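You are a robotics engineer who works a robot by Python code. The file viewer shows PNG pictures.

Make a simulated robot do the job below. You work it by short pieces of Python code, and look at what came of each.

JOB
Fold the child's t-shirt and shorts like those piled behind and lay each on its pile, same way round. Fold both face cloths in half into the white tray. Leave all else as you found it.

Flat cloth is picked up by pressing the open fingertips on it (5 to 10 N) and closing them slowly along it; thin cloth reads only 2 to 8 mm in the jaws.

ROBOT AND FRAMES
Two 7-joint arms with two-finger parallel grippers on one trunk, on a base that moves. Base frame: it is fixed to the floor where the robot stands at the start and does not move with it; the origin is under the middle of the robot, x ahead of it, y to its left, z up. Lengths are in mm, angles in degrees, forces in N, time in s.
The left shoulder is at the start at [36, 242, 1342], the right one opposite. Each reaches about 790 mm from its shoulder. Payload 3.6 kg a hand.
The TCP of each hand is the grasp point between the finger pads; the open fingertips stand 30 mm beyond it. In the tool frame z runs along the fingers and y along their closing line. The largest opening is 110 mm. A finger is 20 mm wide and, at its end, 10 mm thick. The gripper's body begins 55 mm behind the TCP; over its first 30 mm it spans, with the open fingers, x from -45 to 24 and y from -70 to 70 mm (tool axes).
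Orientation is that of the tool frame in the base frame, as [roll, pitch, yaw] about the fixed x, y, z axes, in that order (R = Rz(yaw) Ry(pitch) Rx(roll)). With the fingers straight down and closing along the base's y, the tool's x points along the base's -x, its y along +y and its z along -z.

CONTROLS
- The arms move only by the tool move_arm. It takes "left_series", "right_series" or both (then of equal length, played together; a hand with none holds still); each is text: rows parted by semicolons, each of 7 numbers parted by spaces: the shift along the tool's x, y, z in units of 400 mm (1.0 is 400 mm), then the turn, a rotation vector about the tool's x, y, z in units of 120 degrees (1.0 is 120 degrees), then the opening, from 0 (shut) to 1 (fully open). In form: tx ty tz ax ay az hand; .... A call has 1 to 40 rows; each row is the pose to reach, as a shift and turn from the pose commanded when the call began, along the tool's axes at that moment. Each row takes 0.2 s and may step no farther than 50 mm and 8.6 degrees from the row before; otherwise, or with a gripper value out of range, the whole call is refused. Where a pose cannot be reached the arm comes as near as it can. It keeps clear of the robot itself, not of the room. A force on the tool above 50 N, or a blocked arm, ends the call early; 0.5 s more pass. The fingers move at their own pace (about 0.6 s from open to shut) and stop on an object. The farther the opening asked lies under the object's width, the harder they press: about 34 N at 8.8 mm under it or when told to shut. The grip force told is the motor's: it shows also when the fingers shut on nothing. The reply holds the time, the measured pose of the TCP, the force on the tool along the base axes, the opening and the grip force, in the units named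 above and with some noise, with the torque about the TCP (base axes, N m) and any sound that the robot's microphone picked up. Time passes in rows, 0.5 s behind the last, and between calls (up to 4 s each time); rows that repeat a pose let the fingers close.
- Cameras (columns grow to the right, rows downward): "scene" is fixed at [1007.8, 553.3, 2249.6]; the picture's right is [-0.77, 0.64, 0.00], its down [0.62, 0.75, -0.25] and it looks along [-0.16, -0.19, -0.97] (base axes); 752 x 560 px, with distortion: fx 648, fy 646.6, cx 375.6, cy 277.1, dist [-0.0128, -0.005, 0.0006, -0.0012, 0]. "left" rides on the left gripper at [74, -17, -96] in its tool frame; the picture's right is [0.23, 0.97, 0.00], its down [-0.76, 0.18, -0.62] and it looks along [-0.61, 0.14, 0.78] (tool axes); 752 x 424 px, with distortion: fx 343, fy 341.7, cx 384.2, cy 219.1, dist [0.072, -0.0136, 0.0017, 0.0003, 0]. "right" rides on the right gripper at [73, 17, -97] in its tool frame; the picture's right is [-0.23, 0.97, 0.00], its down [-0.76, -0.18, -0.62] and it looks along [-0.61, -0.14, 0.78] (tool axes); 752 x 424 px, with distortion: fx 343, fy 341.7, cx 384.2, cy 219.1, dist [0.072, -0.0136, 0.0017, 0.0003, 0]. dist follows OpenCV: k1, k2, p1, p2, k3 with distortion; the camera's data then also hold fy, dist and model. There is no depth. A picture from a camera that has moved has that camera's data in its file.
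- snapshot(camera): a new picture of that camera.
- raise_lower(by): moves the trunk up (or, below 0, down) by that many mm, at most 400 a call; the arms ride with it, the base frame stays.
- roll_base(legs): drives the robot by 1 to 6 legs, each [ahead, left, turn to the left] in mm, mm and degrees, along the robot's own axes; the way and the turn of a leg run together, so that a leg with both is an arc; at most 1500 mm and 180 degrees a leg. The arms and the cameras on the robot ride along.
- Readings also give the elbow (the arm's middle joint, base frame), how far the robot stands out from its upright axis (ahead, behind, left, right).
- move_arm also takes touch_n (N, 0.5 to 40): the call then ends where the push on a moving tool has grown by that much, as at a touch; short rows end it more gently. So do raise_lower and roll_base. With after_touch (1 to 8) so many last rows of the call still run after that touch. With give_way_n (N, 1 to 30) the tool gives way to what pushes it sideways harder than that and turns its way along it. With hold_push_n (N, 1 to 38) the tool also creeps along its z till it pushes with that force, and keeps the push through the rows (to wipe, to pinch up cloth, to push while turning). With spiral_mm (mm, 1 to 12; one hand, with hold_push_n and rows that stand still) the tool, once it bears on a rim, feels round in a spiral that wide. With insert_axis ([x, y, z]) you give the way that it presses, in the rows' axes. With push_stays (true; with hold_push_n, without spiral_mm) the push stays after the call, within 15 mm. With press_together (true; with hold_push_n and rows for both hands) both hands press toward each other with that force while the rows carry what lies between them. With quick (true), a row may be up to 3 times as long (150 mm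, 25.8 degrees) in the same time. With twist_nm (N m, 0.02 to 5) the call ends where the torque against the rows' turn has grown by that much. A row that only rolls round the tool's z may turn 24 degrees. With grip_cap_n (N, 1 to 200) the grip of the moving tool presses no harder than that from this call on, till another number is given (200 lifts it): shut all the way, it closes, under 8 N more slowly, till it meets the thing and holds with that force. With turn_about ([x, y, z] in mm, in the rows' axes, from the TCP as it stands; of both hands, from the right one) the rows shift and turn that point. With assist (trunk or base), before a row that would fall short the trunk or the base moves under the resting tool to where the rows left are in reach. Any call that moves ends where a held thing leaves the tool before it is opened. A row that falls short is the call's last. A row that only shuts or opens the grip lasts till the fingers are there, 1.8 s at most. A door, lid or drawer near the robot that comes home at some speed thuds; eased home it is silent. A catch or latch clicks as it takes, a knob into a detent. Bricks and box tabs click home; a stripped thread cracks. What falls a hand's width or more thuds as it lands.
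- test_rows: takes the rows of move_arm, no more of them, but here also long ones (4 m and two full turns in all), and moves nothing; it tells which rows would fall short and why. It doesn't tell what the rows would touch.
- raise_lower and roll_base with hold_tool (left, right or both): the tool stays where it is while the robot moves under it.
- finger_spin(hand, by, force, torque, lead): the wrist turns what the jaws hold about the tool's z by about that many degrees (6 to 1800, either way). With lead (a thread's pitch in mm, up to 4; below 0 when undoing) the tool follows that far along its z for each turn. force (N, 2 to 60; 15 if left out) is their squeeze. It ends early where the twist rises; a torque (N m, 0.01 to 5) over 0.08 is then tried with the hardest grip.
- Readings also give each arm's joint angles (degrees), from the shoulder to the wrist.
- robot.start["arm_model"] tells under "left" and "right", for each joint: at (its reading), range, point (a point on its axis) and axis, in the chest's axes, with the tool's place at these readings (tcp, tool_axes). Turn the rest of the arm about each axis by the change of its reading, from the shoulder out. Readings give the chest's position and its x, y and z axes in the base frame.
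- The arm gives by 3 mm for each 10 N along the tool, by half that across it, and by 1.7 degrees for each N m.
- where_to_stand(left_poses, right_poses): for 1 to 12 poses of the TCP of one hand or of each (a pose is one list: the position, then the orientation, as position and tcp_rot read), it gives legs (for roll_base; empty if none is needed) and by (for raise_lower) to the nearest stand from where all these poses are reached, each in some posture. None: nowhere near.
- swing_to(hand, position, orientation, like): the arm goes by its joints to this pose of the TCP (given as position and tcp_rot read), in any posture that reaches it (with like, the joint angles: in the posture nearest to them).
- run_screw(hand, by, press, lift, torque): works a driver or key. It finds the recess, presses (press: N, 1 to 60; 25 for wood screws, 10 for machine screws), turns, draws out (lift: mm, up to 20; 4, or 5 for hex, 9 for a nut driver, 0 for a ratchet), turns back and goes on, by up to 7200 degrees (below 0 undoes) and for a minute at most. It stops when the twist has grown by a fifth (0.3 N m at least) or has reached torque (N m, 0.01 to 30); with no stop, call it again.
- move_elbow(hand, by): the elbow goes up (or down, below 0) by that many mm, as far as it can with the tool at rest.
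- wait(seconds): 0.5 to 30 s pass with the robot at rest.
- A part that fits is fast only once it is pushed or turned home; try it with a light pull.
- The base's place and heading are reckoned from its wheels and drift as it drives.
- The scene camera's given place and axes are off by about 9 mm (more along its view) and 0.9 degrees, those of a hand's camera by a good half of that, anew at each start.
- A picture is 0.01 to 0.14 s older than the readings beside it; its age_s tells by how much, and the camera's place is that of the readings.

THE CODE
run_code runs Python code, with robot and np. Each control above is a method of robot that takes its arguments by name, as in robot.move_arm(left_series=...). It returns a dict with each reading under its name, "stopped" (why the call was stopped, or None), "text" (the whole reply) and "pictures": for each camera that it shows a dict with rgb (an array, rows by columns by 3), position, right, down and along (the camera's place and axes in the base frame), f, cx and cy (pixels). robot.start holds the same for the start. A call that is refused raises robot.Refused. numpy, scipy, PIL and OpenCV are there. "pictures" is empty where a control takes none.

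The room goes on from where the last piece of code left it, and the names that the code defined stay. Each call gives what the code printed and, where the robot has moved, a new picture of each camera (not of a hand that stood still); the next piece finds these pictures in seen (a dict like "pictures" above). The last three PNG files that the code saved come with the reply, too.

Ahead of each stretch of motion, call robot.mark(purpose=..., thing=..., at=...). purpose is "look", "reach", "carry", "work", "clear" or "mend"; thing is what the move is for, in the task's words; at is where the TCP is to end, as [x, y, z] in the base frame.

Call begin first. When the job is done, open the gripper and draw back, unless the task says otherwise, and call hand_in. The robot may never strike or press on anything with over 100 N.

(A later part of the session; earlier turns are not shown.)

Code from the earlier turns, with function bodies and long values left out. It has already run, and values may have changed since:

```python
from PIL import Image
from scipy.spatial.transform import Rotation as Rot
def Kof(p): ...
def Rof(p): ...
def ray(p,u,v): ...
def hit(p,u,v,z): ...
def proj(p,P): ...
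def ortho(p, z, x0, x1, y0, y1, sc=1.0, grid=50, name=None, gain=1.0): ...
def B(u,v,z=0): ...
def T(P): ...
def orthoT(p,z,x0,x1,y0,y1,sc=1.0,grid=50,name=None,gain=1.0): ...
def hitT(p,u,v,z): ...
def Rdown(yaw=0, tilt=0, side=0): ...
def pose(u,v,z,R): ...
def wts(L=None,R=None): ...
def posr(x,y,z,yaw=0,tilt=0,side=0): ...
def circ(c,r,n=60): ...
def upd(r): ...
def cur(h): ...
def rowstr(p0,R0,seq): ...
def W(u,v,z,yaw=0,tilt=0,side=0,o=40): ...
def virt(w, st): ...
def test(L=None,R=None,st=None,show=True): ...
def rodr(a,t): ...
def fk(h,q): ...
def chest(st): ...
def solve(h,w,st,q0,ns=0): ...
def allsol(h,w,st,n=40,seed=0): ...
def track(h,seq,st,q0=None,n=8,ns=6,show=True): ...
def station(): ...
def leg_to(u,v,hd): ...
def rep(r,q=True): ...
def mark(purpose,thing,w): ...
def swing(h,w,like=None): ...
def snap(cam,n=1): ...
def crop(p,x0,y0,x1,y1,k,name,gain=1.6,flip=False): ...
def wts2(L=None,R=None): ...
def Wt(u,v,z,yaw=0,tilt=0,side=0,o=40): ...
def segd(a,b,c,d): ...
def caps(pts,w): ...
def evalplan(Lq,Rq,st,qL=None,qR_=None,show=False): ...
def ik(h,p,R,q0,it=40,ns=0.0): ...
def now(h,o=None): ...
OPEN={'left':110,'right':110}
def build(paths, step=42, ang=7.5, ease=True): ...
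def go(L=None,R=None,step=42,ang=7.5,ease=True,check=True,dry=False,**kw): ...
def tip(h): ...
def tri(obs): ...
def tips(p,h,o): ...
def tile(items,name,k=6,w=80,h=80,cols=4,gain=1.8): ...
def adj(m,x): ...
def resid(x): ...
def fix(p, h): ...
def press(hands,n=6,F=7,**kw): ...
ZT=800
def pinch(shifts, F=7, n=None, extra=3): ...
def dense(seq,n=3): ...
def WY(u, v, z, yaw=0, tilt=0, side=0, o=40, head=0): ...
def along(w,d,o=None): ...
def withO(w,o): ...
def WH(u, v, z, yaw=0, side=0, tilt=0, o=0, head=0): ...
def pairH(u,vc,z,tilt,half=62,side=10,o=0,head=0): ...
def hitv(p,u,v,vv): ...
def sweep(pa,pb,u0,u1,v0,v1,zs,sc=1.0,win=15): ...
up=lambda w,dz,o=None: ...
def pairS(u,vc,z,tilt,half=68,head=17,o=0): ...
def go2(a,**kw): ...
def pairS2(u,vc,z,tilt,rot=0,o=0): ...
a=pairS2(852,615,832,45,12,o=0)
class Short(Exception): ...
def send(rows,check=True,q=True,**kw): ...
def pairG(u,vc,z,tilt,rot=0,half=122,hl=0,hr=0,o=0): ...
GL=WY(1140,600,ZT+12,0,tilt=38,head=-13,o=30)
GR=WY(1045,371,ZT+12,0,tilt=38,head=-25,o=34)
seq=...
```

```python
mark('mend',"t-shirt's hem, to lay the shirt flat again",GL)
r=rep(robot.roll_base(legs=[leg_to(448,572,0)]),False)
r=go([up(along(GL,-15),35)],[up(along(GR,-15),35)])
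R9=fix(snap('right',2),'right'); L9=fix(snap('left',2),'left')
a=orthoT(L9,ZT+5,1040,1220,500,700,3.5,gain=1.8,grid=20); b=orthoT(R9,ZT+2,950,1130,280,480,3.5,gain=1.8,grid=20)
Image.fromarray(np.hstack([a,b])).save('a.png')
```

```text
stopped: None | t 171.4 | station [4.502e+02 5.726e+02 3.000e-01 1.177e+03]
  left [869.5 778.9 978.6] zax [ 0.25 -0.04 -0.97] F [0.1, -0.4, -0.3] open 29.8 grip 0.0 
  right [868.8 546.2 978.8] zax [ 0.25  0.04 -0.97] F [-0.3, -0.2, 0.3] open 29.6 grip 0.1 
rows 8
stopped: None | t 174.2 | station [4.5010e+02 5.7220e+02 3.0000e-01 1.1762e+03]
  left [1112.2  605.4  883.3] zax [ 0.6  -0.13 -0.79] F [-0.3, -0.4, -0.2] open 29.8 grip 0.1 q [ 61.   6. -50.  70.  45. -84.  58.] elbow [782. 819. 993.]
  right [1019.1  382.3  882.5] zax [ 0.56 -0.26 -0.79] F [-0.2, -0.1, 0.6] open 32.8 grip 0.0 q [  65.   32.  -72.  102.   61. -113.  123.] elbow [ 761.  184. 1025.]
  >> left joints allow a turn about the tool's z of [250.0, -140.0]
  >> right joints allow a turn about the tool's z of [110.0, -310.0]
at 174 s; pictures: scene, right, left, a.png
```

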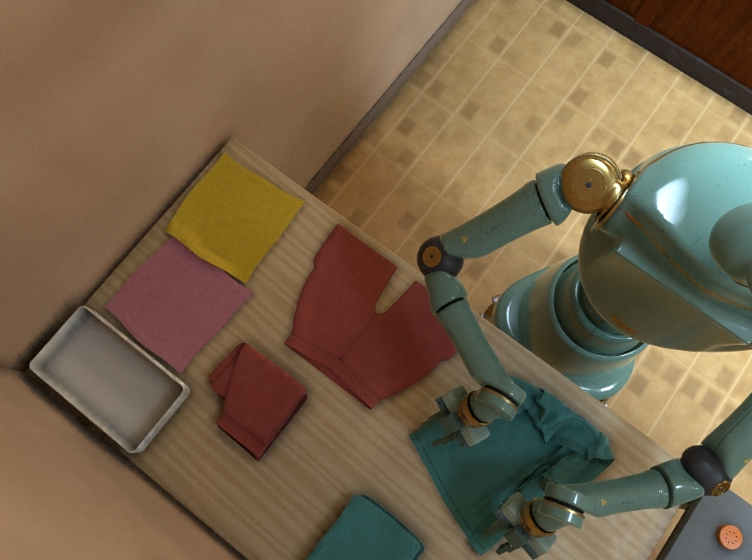

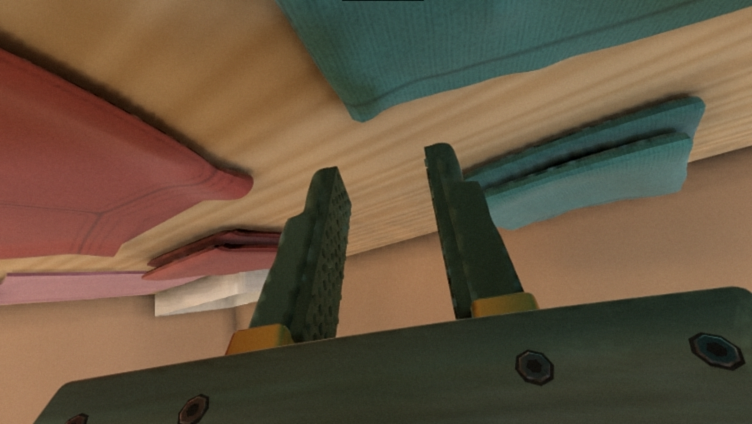

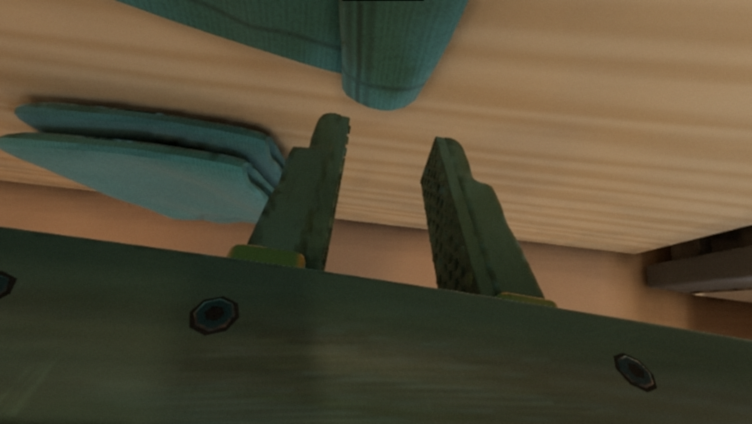

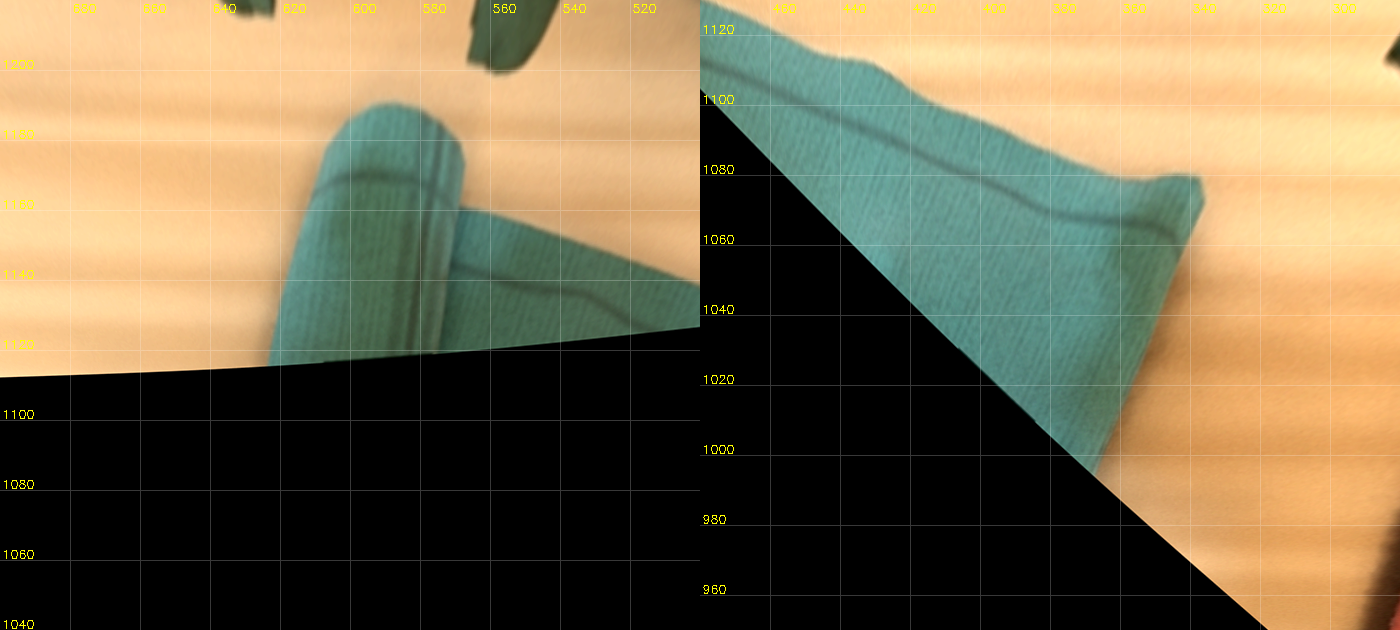

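```python
GL=WY(1144,606,ZT+14,0,tilt=38,head=-13,o=30); GR=WY(1053,368,ZT+13,0,tilt=38,head=-25,o=33)
r=go([GL],[GR],step=14,q=False)
r=press(['left','right'],6,F=7); print(tip('left'),tip('right'))
r=pinch({'left':(-1.5,-7,0),'right':(5,11,0)},F=7,n=6,extra=1); print(tip('left'),tip('right'))
assert min(r['left_opening'],r['right_opening'])>1.5
d=tip('left')-tip('right'); HALF=np.hypot(d[0],d[1])/2; print(HALF,np.degrees(np.arctan2(-d[0],d[1])))
seq=[pairG(1070,497,ZT+70,42,-20,HALF,hl=8,hr=-3),pairG(1000,535,ZT+190,48,-12,HALF,hl=7,hr=-3),pairG(920,575,ZT+330,55,-4,HALF,hl=6,hr=-3),pairG(870,595,ZT+475,58,0,HALF,hl=6,hr=-3)]
mark('mend',"t-shirt, hung up by its hem",seq[-1][0])
r=go2(seq,step=28,ang=4)
```

```text
rows 4
stopped: None | t 175.5 | station [4.5010e+02 5.7220e+02 3.0000e-01 1.1763e+03]
  left [1125.7  610.4  837.9] zax [ 0.6  -0.14 -0.78] F [-0.1, 0.2, -0.4] open 29.8 grip 0.0 
  right [1036.3  376.3  836.1] zax [ 0.56 -0.26 -0.79] F [0.0, -0.5, 0.5] open 32.8 grip 0.0 
  >> left joints allow a turn about the tool's z of [250.0, -150.0]
  >> right joints allow a turn about the tool's z of [110.0, -310.0]
stopped: None | t 177.1 | station [4.5010e+02 5.7230e+02 3.0000e-01 1.1763e+03]
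  left [1129.5  609.6  835.5] zax [ 0.61 -0.14 -0.78] F [-2.1, 0.0, 6.1] open 29.6 grip 0.0 
  right [1041.   373.8  830.9] zax [ 0.56 -0.26 -0.78] F [-1.0, 0.2, 5.4] open 32.8 grip 0.0 
  >> left joints allow a turn about the tool's z of [250.0, -150.0]
  >> right joints allow a turn about the tool's z of [110.0, -310.0]
[1147.68395068  605.26152608  812.02179105] [1057.89870273  365.97591366  807.38923209]
stopped: None | t 179.0 | station [4.5020e+02 5.7230e+02 3.0000e-01 1.1763e+03]
  left [1129.1  602.6  835.5] zax [ 0.61 -0.14 -0.78] F [-0.7, 1.4, 7.8] open 2.9 grip 33.8 
  right [1047.6  383.5  830.7] zax [ 0.56 -0.27 -0.78] F [-0.7, -1.9, 6.5] open 3.2 grip 33.6 
  >> left joints allow a turn about the tool's z of [250.0, -150.0]
  >> right joints allow a turn about the tool's z of [110.0, -310.0]
[1147.41849042  598.26784925  812.12000349] [1064.53835965  375.41550968  807.28723042]
118.88259053416103 -20.400471735733365
rows 20
stopped: None | t 184.0 | station [4.500e+02 5.722e+02 3.000e-01 1.176e+03]
  left [ 848.4  709.1 1289. ] zax [ 0.84  0.09 -0.54] F [-0.2, -0.2, -0.3] open 2.9 grip 33.8 q [ 140.   37.  -77.  132.  132. -134.  146.] elbow [ 723.  977. 1353.]
  right [ 848.3  475.1 1289.4] zax [ 0.84 -0.04 -0.54] F [-0.5, -0.4, 0.0] open 3.2 grip 34.1 q [ 140.   30.  -78.  129.  130. -131.  147.] elbow [ 736.  199. 1366.]
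  >> left joints allow a turn about the tool's z of [340.0, -40.0]
  >> right joints allow a turn about the tool's z of [40.0, -340.0]
at 184 s; pictures: scene, right, left
```

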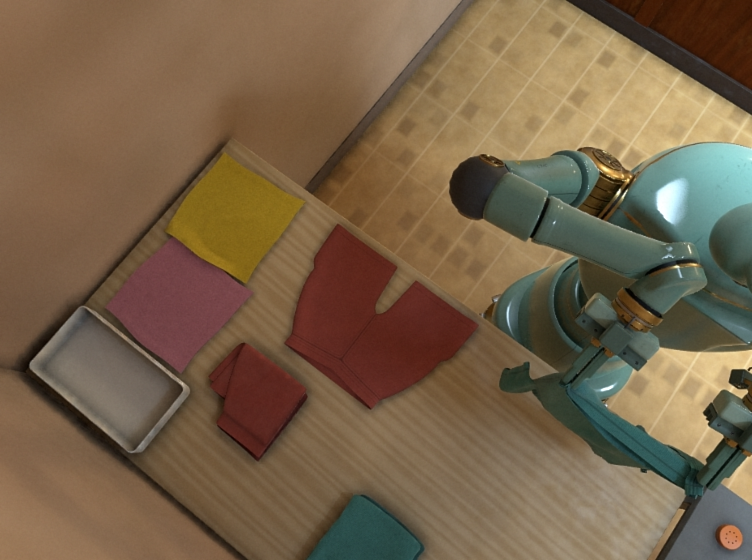

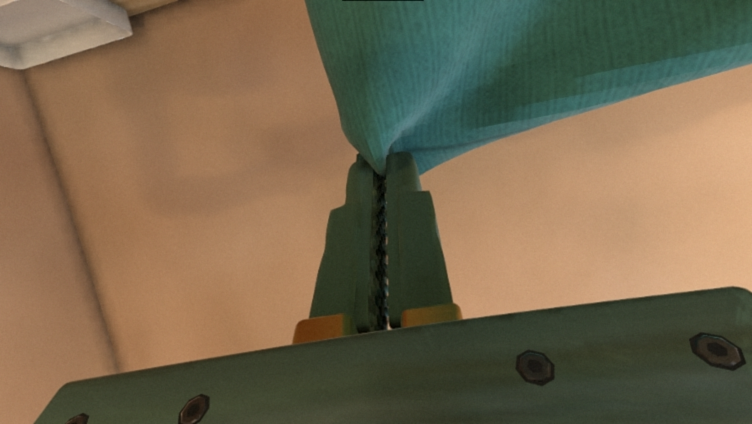

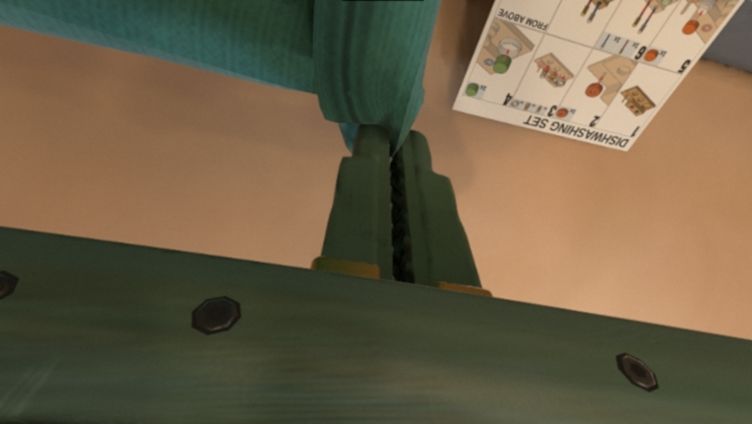

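```python
S15=snap('scene',2)
orthoT(S15,870,680,1000,330,900,2.4,gain=1.7,name='c.png');
```

```text
at 188 s; pictures: c.png
```

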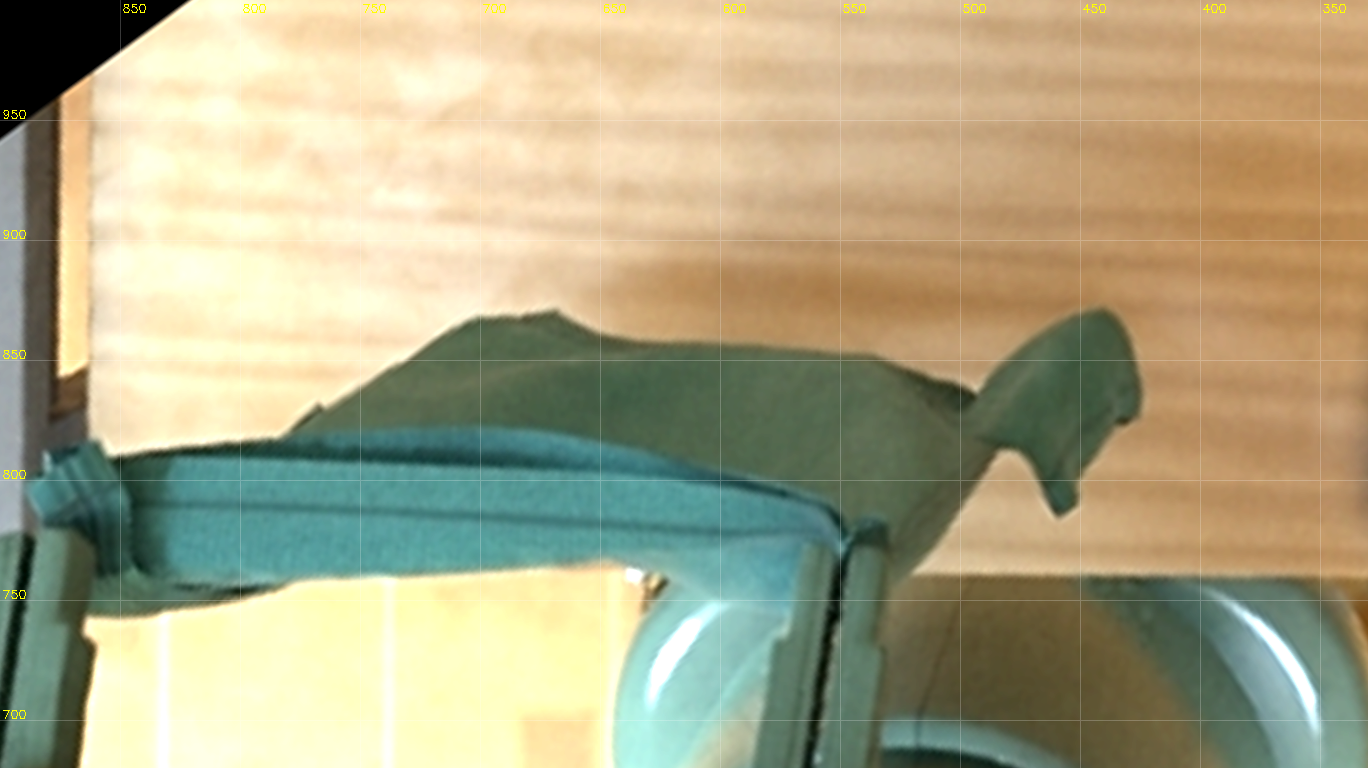

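```python
G=lambda u,z,t,o=0,vc=598: pairG(u,vc,ZT+z,t,0,HALF,hl=6,hr=-3,o=o)
seq=[G(810,452,45),G(792,420,40),G(840,372,44),G(950,268,50),G(1080,140,50),G(1160,60,46),G(1188,22,42)]
mark('mend',"t-shirt, laid flat again",seq[-1][0])
r=go2(seq,step=26,ang=4)
orthoT(snap('scene',2),806,720,1280,280,900,1.7,gain=1.7,name='c.png');
```

```text
rows 27
stopped: None | t 193.5 | station [4.5010e+02 5.7220e+02 3.0000e-01 1.1769e+03]
  left [1168.5  714.   844.7] zax [ 0.67  0.06 -0.74] F [0.2, -0.1, -0.5] open 2.9 grip 34.1 q [ 81.  15. -94.  55.  55. -58.  84.] elbow [ 818.  864. 1075.]
  right [1168.6  479.3  845. ] zax [ 0.67 -0.04 -0.74] F [-0.2, -0.5, 0.2] open 3.2 grip 33.6 q [ 81.   7. -96.  49.  55. -57.  84.] elbow [ 823.  318. 1076.]
  >> left joints allow a turn about the tool's z of [270.0, -150.0]
  >> right joints allow a turn about the tool's z of [140.0, -260.0]
at 194 s; pictures: scene, right, left, c.png
```

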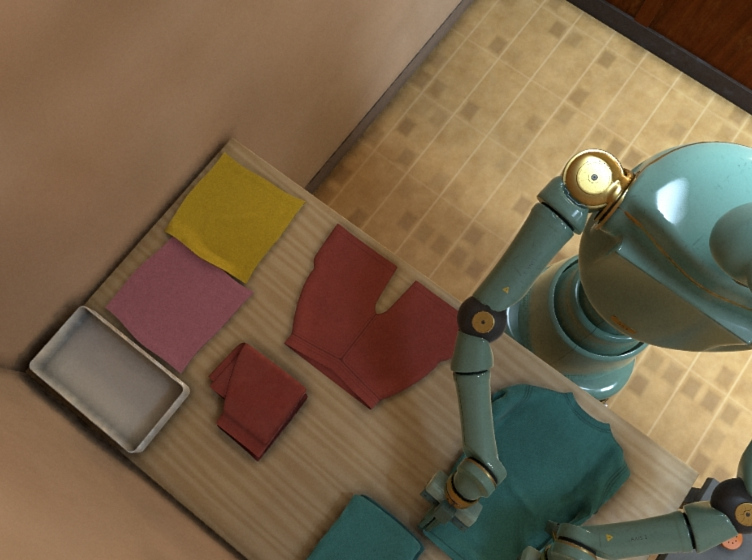

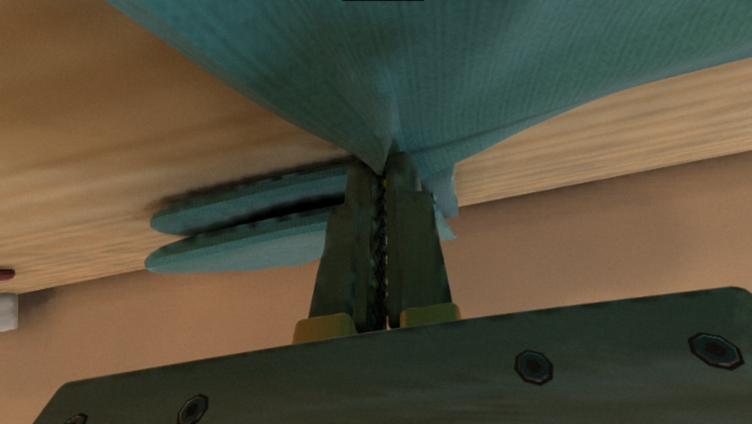

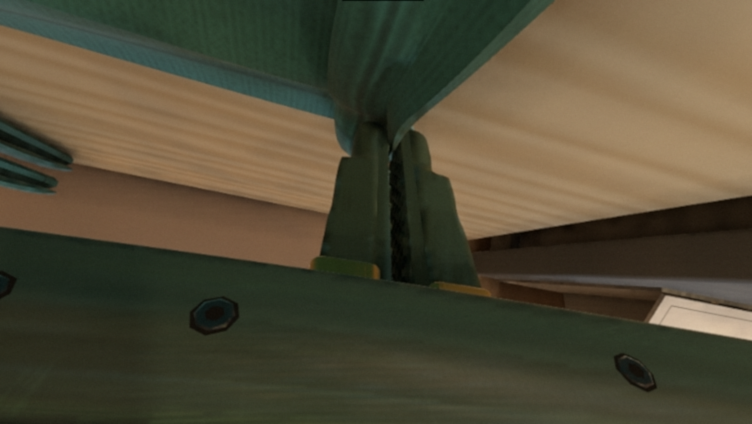

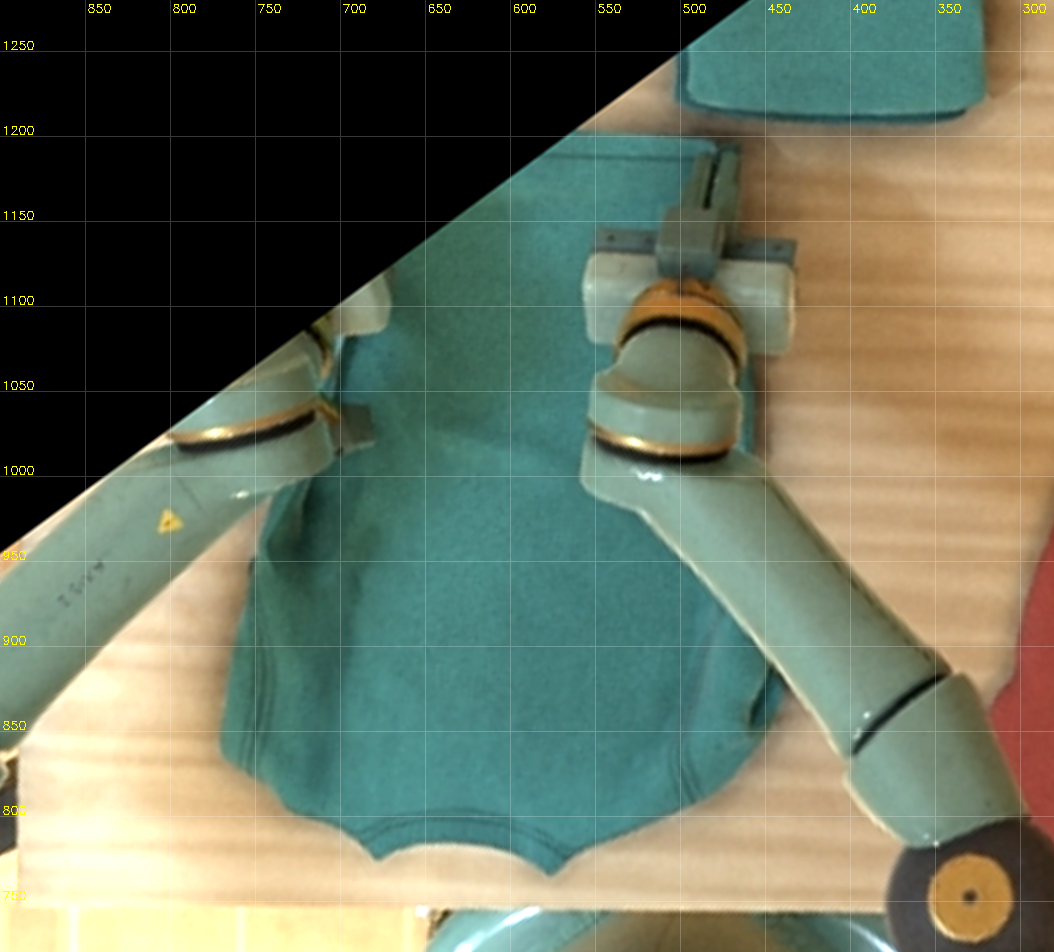

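```python
a=G(1188,14,41)
r=send({'left':[a[0],withO(a[0],10),withO(a[0],22),up(a[0],14,24),up(along(a[0],-10),40,24)],'right':[a[1],withO(a[1],10),withO(a[1],22),up(a[1],14,24),up(along(a[1],-10),40,24)]},q=False)
r=go([WY(1050,790,ZT+140,-40,tilt=20,o=30),WY(900,830,ZT+130,-90,side=-20,o=32)],[WY(1050,410,ZT+140,40,tilt=20,o=30),WY(900,370,ZT+130,90,side=20,o=32)])
R9=fix(snap('right',2),'right'); L9=fix(snap('left',2),'left')
orthoT(snap('scene',2),806,720,1280,280,900,1.7,gain=1.7,name='c.png');
```

```text
stopped: None | t 200.8 | station [4.5010e+02 5.7220e+02 3.0000e-01 1.1772e+03]
  left [1162.4  714.5  884.6] zax [ 0.65  0.07 -0.76] F [-0.1, 0.0, -0.2] open 24.7 grip 0.0 
  right [1162.7  480.7  883.9] zax [ 0.65 -0.03 -0.76] F [0.0, -0.2, 0.1] open 22.2 grip 0.0 
  >> left joints allow a turn about the tool's z of [270.0, -150.0]
  >> right joints allow a turn about the tool's z of [140.0, -260.0]
rows 15
stopped: None | t 204.8 | station [4.5010e+02 5.7220e+02 3.0000e-01 1.1767e+03]
  left [899.6 839.9 957.5] zax [ 0.   -0.34 -0.94] F [0.1, -0.3, -0.7] open 30.7 grip 0.1 q [ 90.  67. -86. 112. 125. -87. -22.] elbow [ 674. 1087. 1152.]
  right [899.9 360.5 958.3] zax [-0.    0.34 -0.94] F [-0.2, -0.1, 0.2] open 31.2 grip 0.1 q [ 90.  59. -86. 114. 121. -86. -12.] elbow [ 710.   77. 1148.]
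  >> left joints allow a turn about the tool's z of [190.0, -200.0]
  >> right joints allow a turn about the tool's z of [210.0, -170.0]
at 205 s; pictures: scene, right, left, c.png
```

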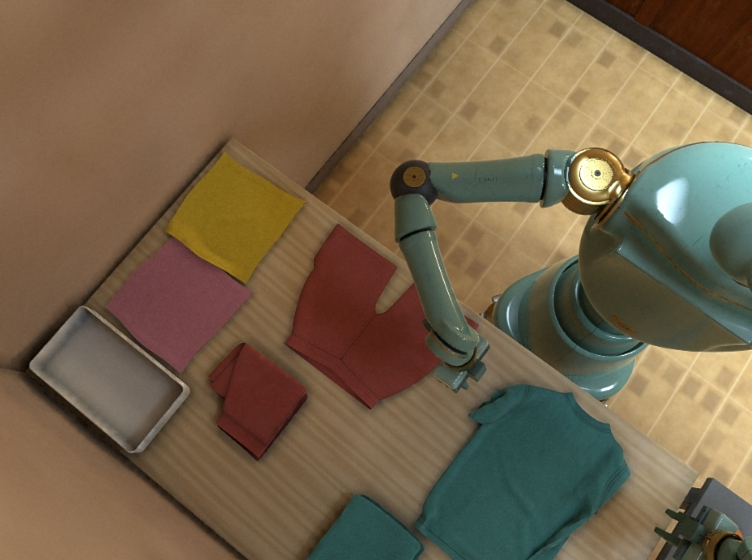

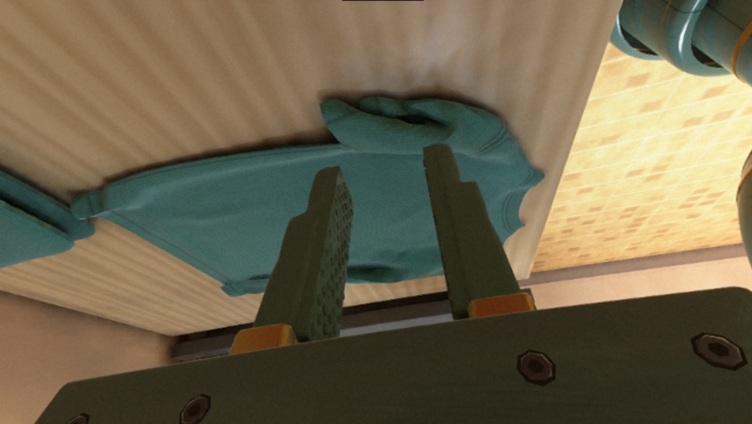

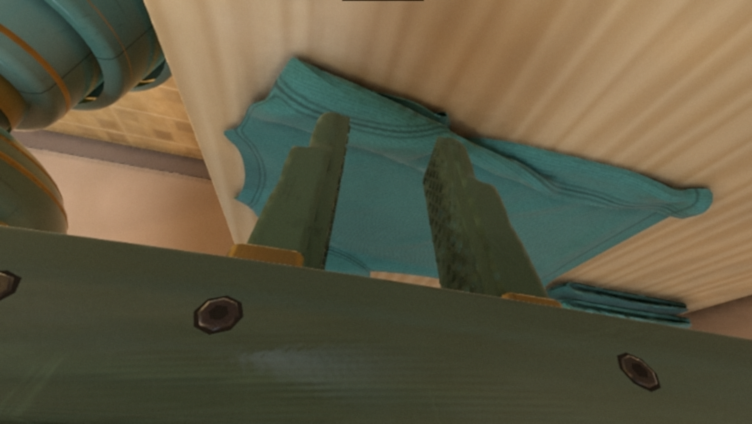

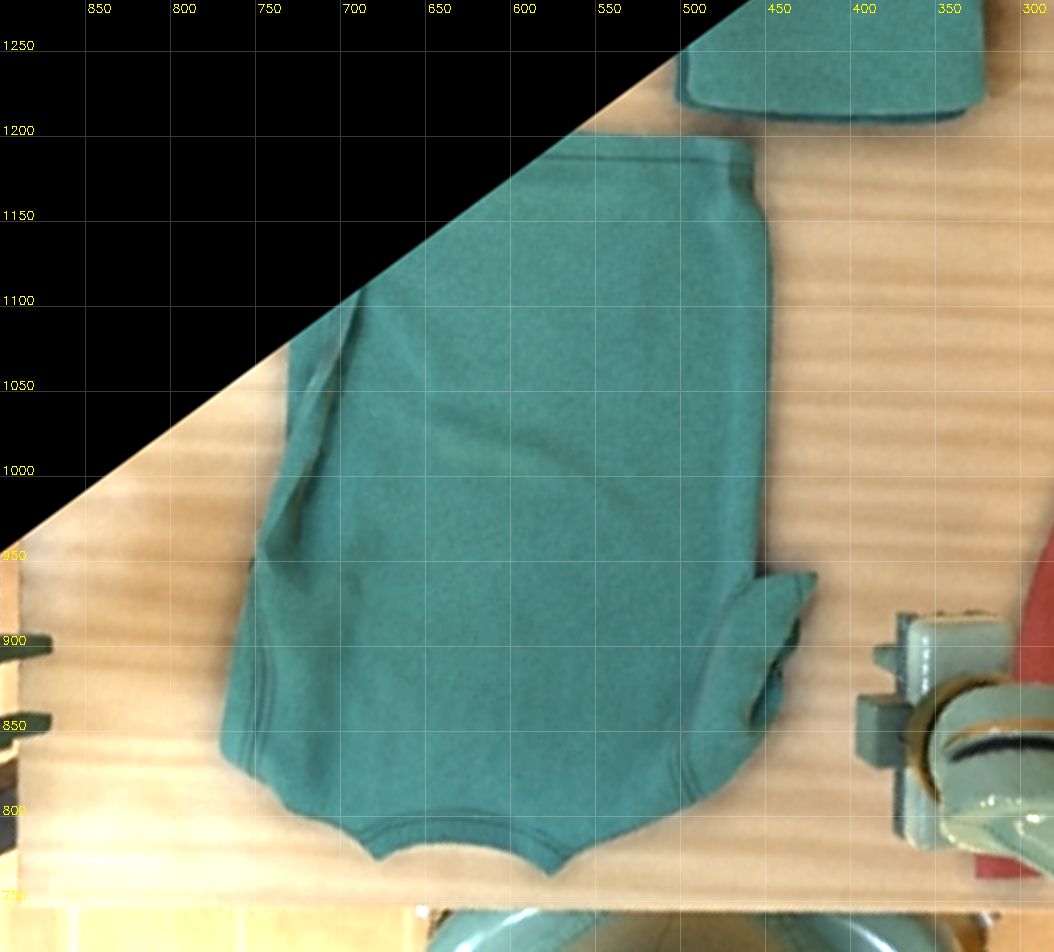

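```python
R16=fix(snap('right',4),'right'); L16=fix(snap('left',4),'left'); S16=snap('scene',4)
crop(R16,300,75,560,195,5.5,'a.png',2.2,True); crop(L16,240,40,720,235,3,'b.png',2.2,True)
a=orthoT(S16,808,780,980,380,540,5,gain=1.8,grid=20); b=orthoT(R16,808,780,980,380,540,5,gain=2.0,grid=20)
Image.fromarray(np.hstack([a,b])).save('c.png')
```

```text
at 205 s; pictures: a.png, b.png, c.png
```

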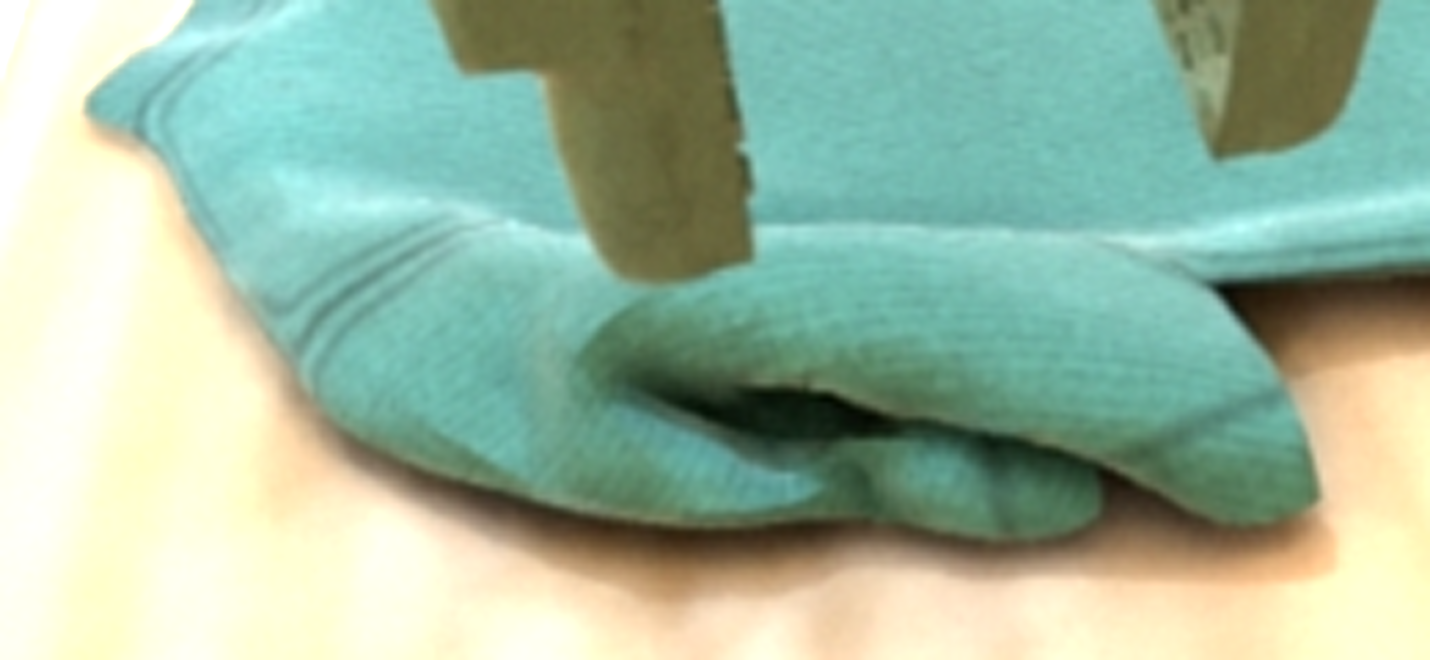

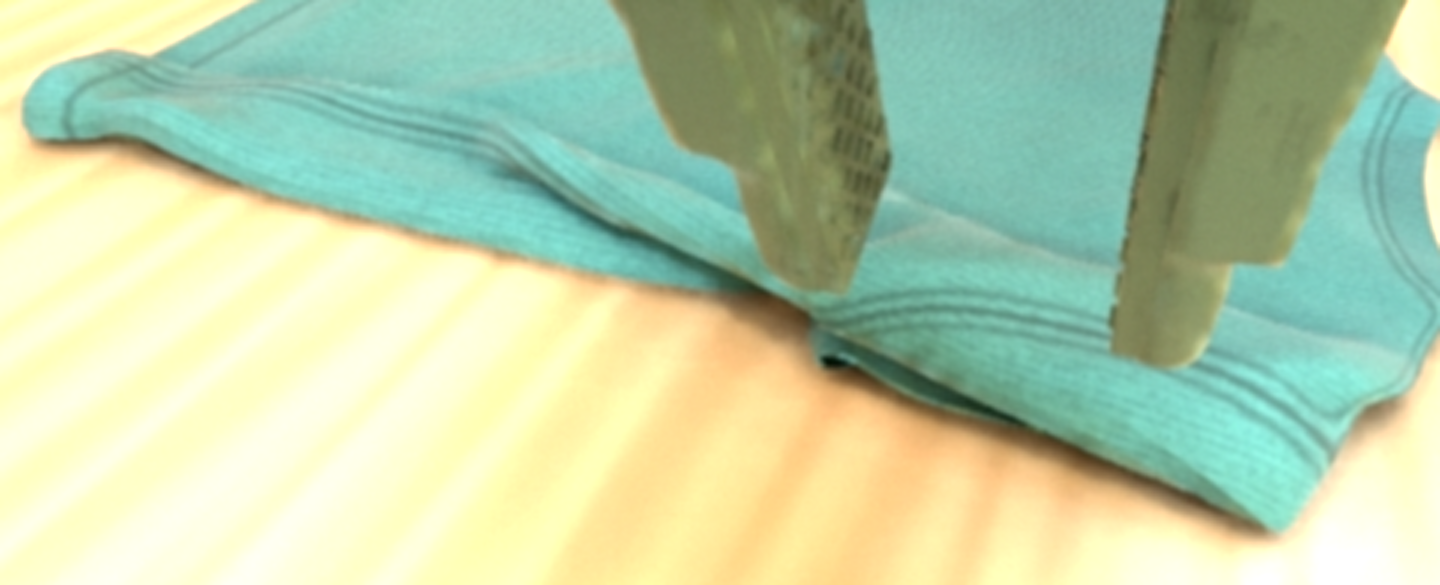

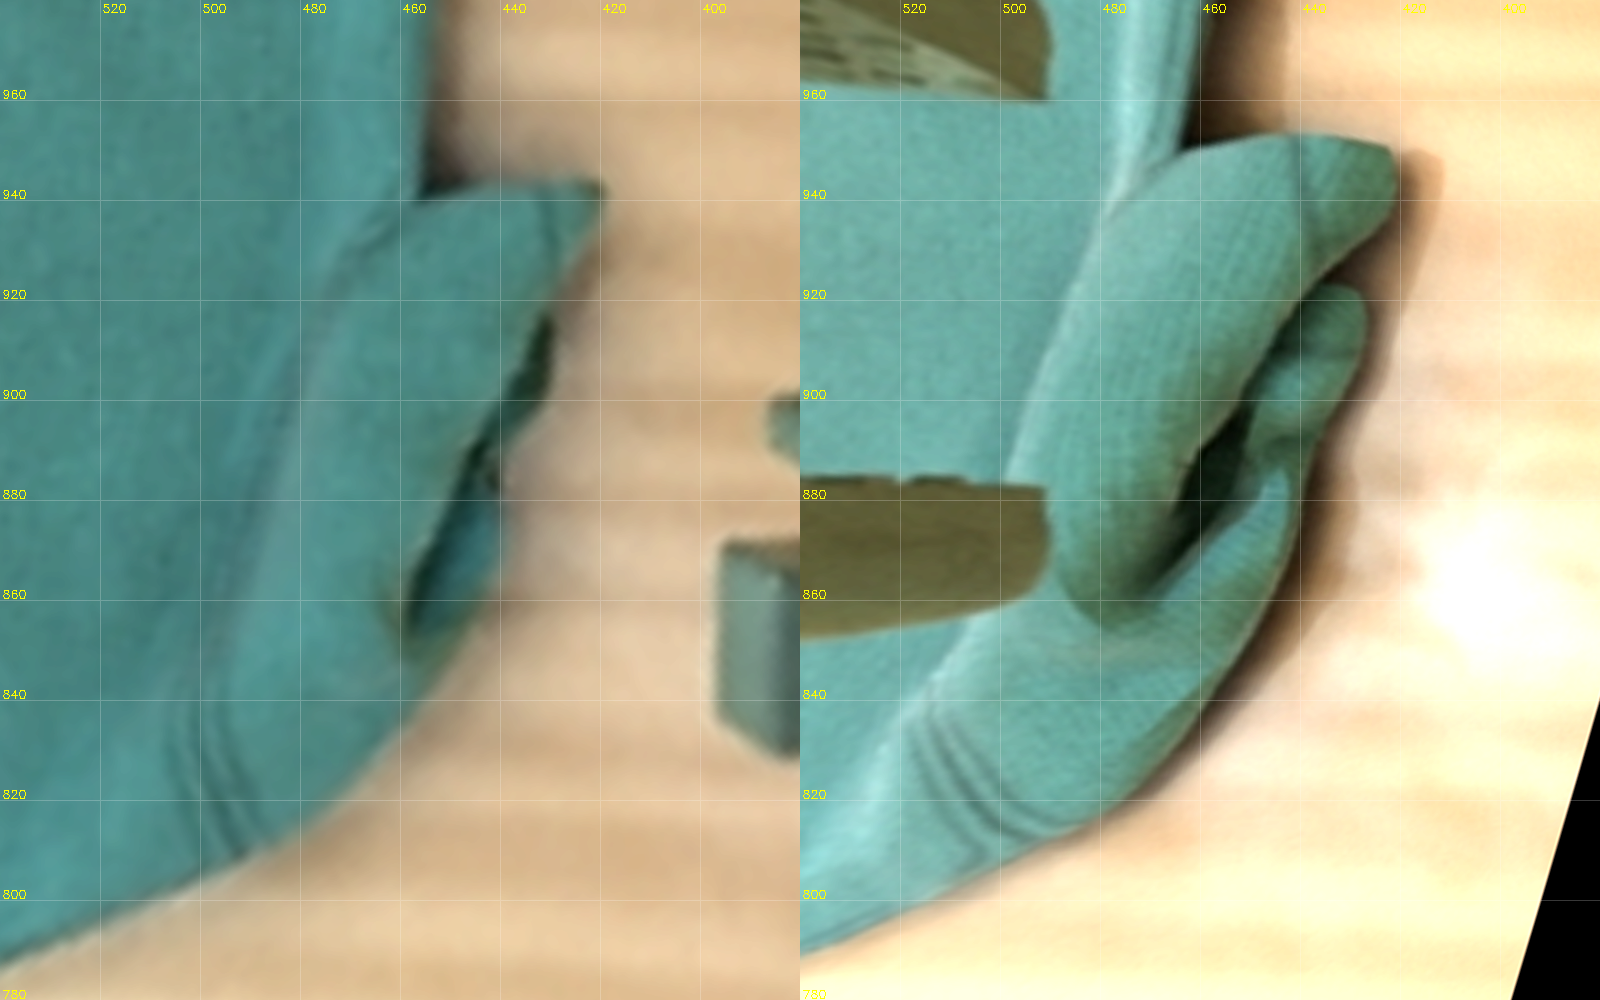

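```python
GL=WY(865,755,ZT+10,0,tilt=8,head=-7,o=30); GR=WY(897,433,ZT+10,0,tilt=8,head=-20,o=25)
mark('mend',"t-shirt's sleeves",GL)
r=go([up(GL,42)],[up(GR,42)])
R9=fix(snap('right',2),'right'); L9=fix(snap('left',2),'left')
a=orthoT(L9,ZT+8,800,980,680,840,4.5,gain=1.8,grid=20); b=orthoT(R9,ZT+8,800,980,360,520,4.5,gain=1.8,grid=20)
Image.fromarray(np.hstack([a,b])).save('a.png')
```

```text
rows 16
stopped: None | t 208.5 | station [4.5000e+02 5.7220e+02 3.0000e-01 1.1767e+03]
  left [861.2 756.2 882.2] zax [ 0.14 -0.01 -0.99] F [0.0, 0.0, -0.4] open 30.7 grip 0.1 q [  92.   49. -104.  125.   94.  -90.  100.] elbow [ 751. 1027. 1140.]
  right [893.2 434.3 881.9] zax [ 0.13 -0.05 -0.99] F [-0.5, 0.0, 0.7] open 25.2 grip 0.1 q [  95.   35. -105.  114.   99.  -92.  131.] elbow [ 797.  173. 1148.]
  >> left joints allow a turn about the tool's z of [270.0, -70.0]
  >> right joints allow a turn about the tool's z of [40.0, -300.0]
at 208 s; pictures: scene, right, left, a.png
```

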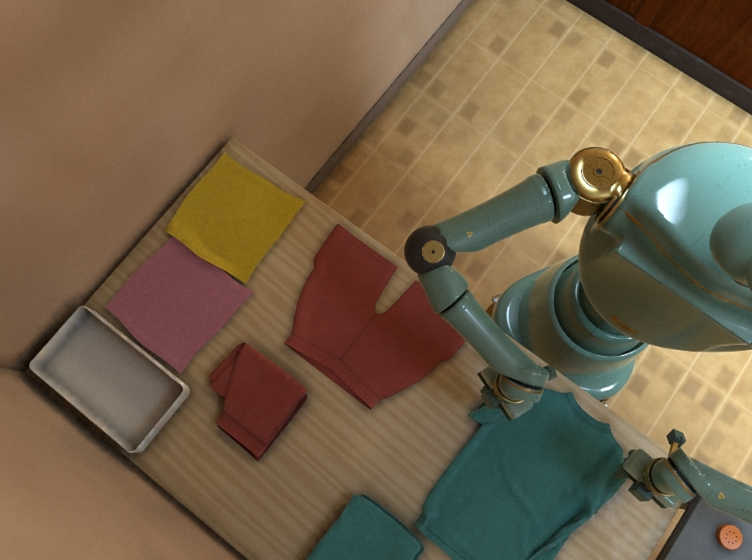

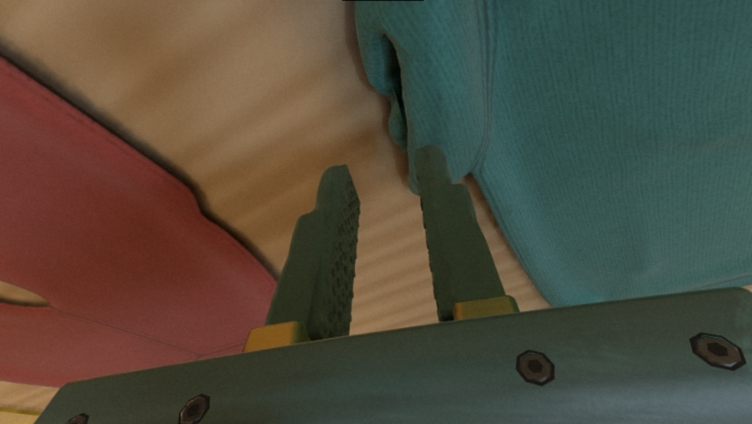

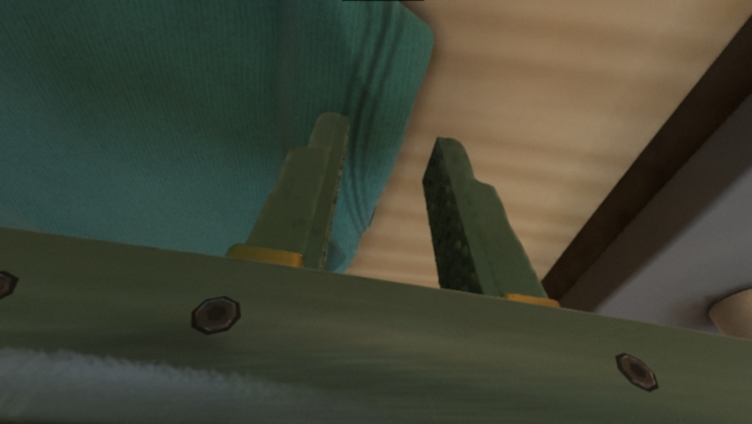

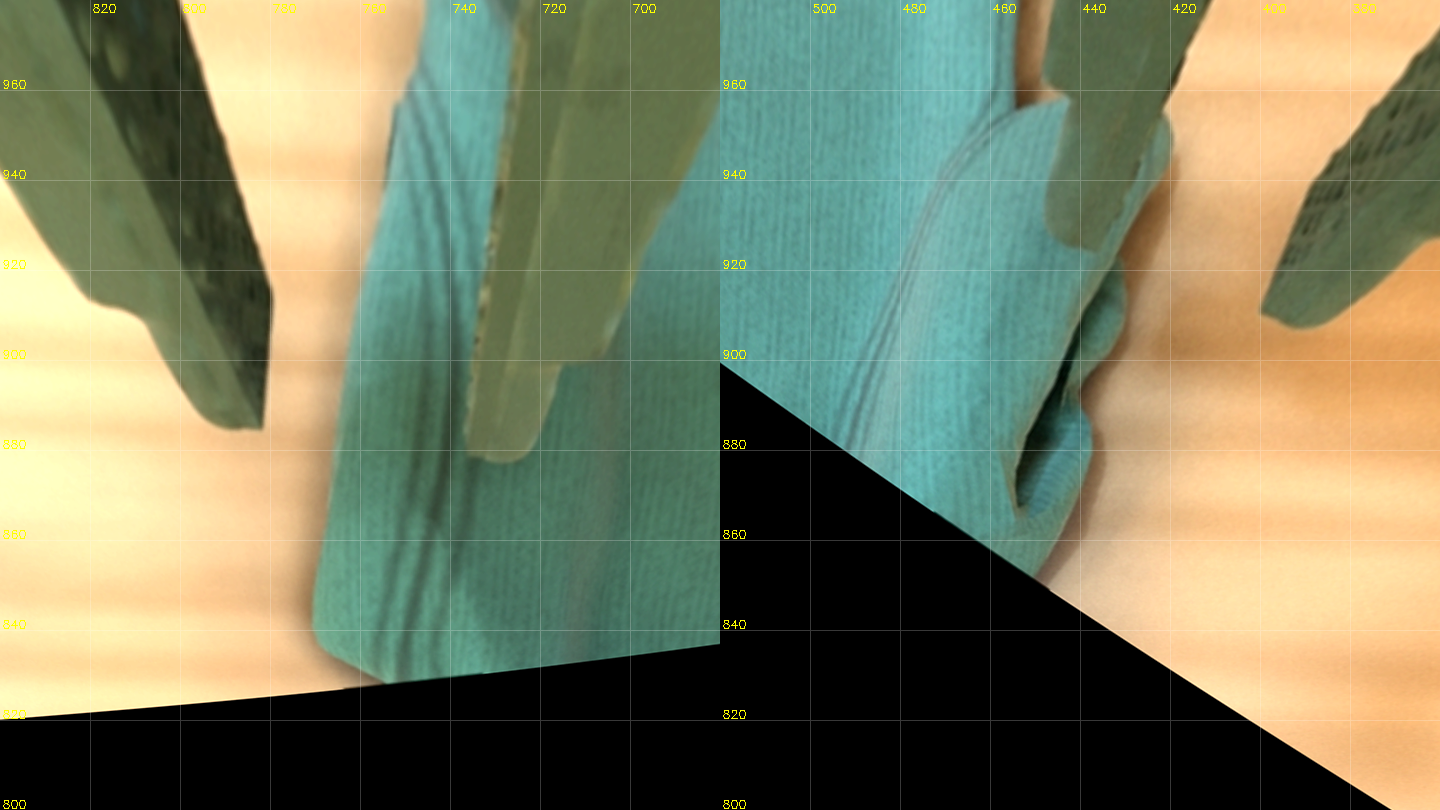

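```python
GL=WY(866,757,ZT+10,0,tilt=8,head=-7,o=30); GR=WY(883,437,ZT+10,0,tilt=8,head=-20,o=25)
r=go([GL],[GR],step=16,q=False)
r=press(['left','right'],6,F=6); print(tip('left'),tip('right'))
r=pinch({'left':(-1,-8,0),'right':(3.5,9.5,0)},F=6,n=6,extra=1); print(tip('left'),tip('right'))
assert min(r['left_opening'],r['right_opening'])>1.5
r=go([WY(864,760,ZT+45,0,tilt=8,head=-4,o=0),WY(862,800,ZT+105,0,tilt=8,side=-10,o=0),WY(862,850,ZT+130,0,tilt=8,side=-20,o=0)],
     [WY(868,415,ZT+30,0,tilt=8,head=-8,o=0),WY(852,440,ZT+45,0,tilt=8,side=8,head=5,o=0),WY(848,495,ZT+45,0,tilt=8,side=12,head=10,o=0)],step=18,ang=4)
orthoT(snap('scene',2),806,720,1280,280,900,1.7,gain=1.7,name='c.png');
```

```text
rows 3
stopped: None | t 209.4 | station [4.5010e+02 5.7220e+02 3.0000e-01 1.1767e+03]
  left [862.1 756.2 839.4] zax [ 0.13 -0.02 -0.99] F [0.0, -0.1, 0.0] open 30.7 grip 0.1 
  right [879.1 438.7 839.3] zax [ 0.13 -0.05 -0.99] F [0.2, -0.1, 0.6] open 25.2 grip 0.1 
  >> left joints allow a turn about the tool's z of [270.0, -70.0]
  >> right joints allow a turn about the tool's z of [40.0, -300.0]
stopped: None | t 211.2 | station [4.5000e+02 5.7220e+02 3.0000e-01 1.1767e+03]
  left [862.3 756.5 835.9] zax [ 0.14 -0.02 -0.99] F [-0.2, 0.2, 5.8] open 30.7 grip 0.0 
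  right [879.2 438.3 835.1] zax [ 0.13 -0.05 -0.99] F [-0.7, -0.9, 5.1] open 25.0 grip 0.0 
  >> left joints allow a turn about the tool's z of [270.0, -70.0]
  >> right joints allow a turn about the tool's z of [40.0, -300.0]
[866.36745621 755.92514066 806.18476136] [883.13583715 436.95550265 805.38476136]
stopped: None | t 212.9 | station [4.5010e+02 5.7230e+02 3.0000e-01 1.1767e+03]
  left [861.5 749.4 836.1] zax [ 0.14 -0.02 -0.99] F [-0.4, 0.9, 6.2] open 3.4 grip 33.8 
  right [882.4 447.1 835.2] zax [ 0.13 -0.04 -0.99] F [-0.8, -1.6, 5.1] open 2.6 grip 9.4 
  >> left joints allow a turn about the tool's z of [270.0, -70.0]
  >> right joints allow a turn about the tool's z of [40.0, -300.0]
[865.63489283 748.77345754 806.39947122] [886.2104878  445.82717136 805.47774587]
rows 12
stopped: None | t 215.9 | station [4.5000e+02 5.7220e+02 3.0000e-01 1.1766e+03]
  left [857.4 858.8 955.2] zax [ 0.14 -0.33 -0.93] F [0.5, -1.6, -1.3] open 3.4 grip 33.8 q [ 94.  79. -92. 126. 114. -76.  68.] elbow [ 614. 1112. 1164.]
  right [844.9 488.6 871.9] zax [ 0.1   0.22 -0.97] F [-0.6, 2.1, 0.7] open 2.5 grip 9.3 q [  88.   36. -101.  122.   89.  -79.  103.] elbow [ 787.  166. 1115.]
  >> left joints allow a turn about the tool's z of [240.0, -100.0]
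  >> right joints allow a turn about the tool's z of [70.0, -270.0]
at 217 s; pictures: scene, right, left, c.png
```

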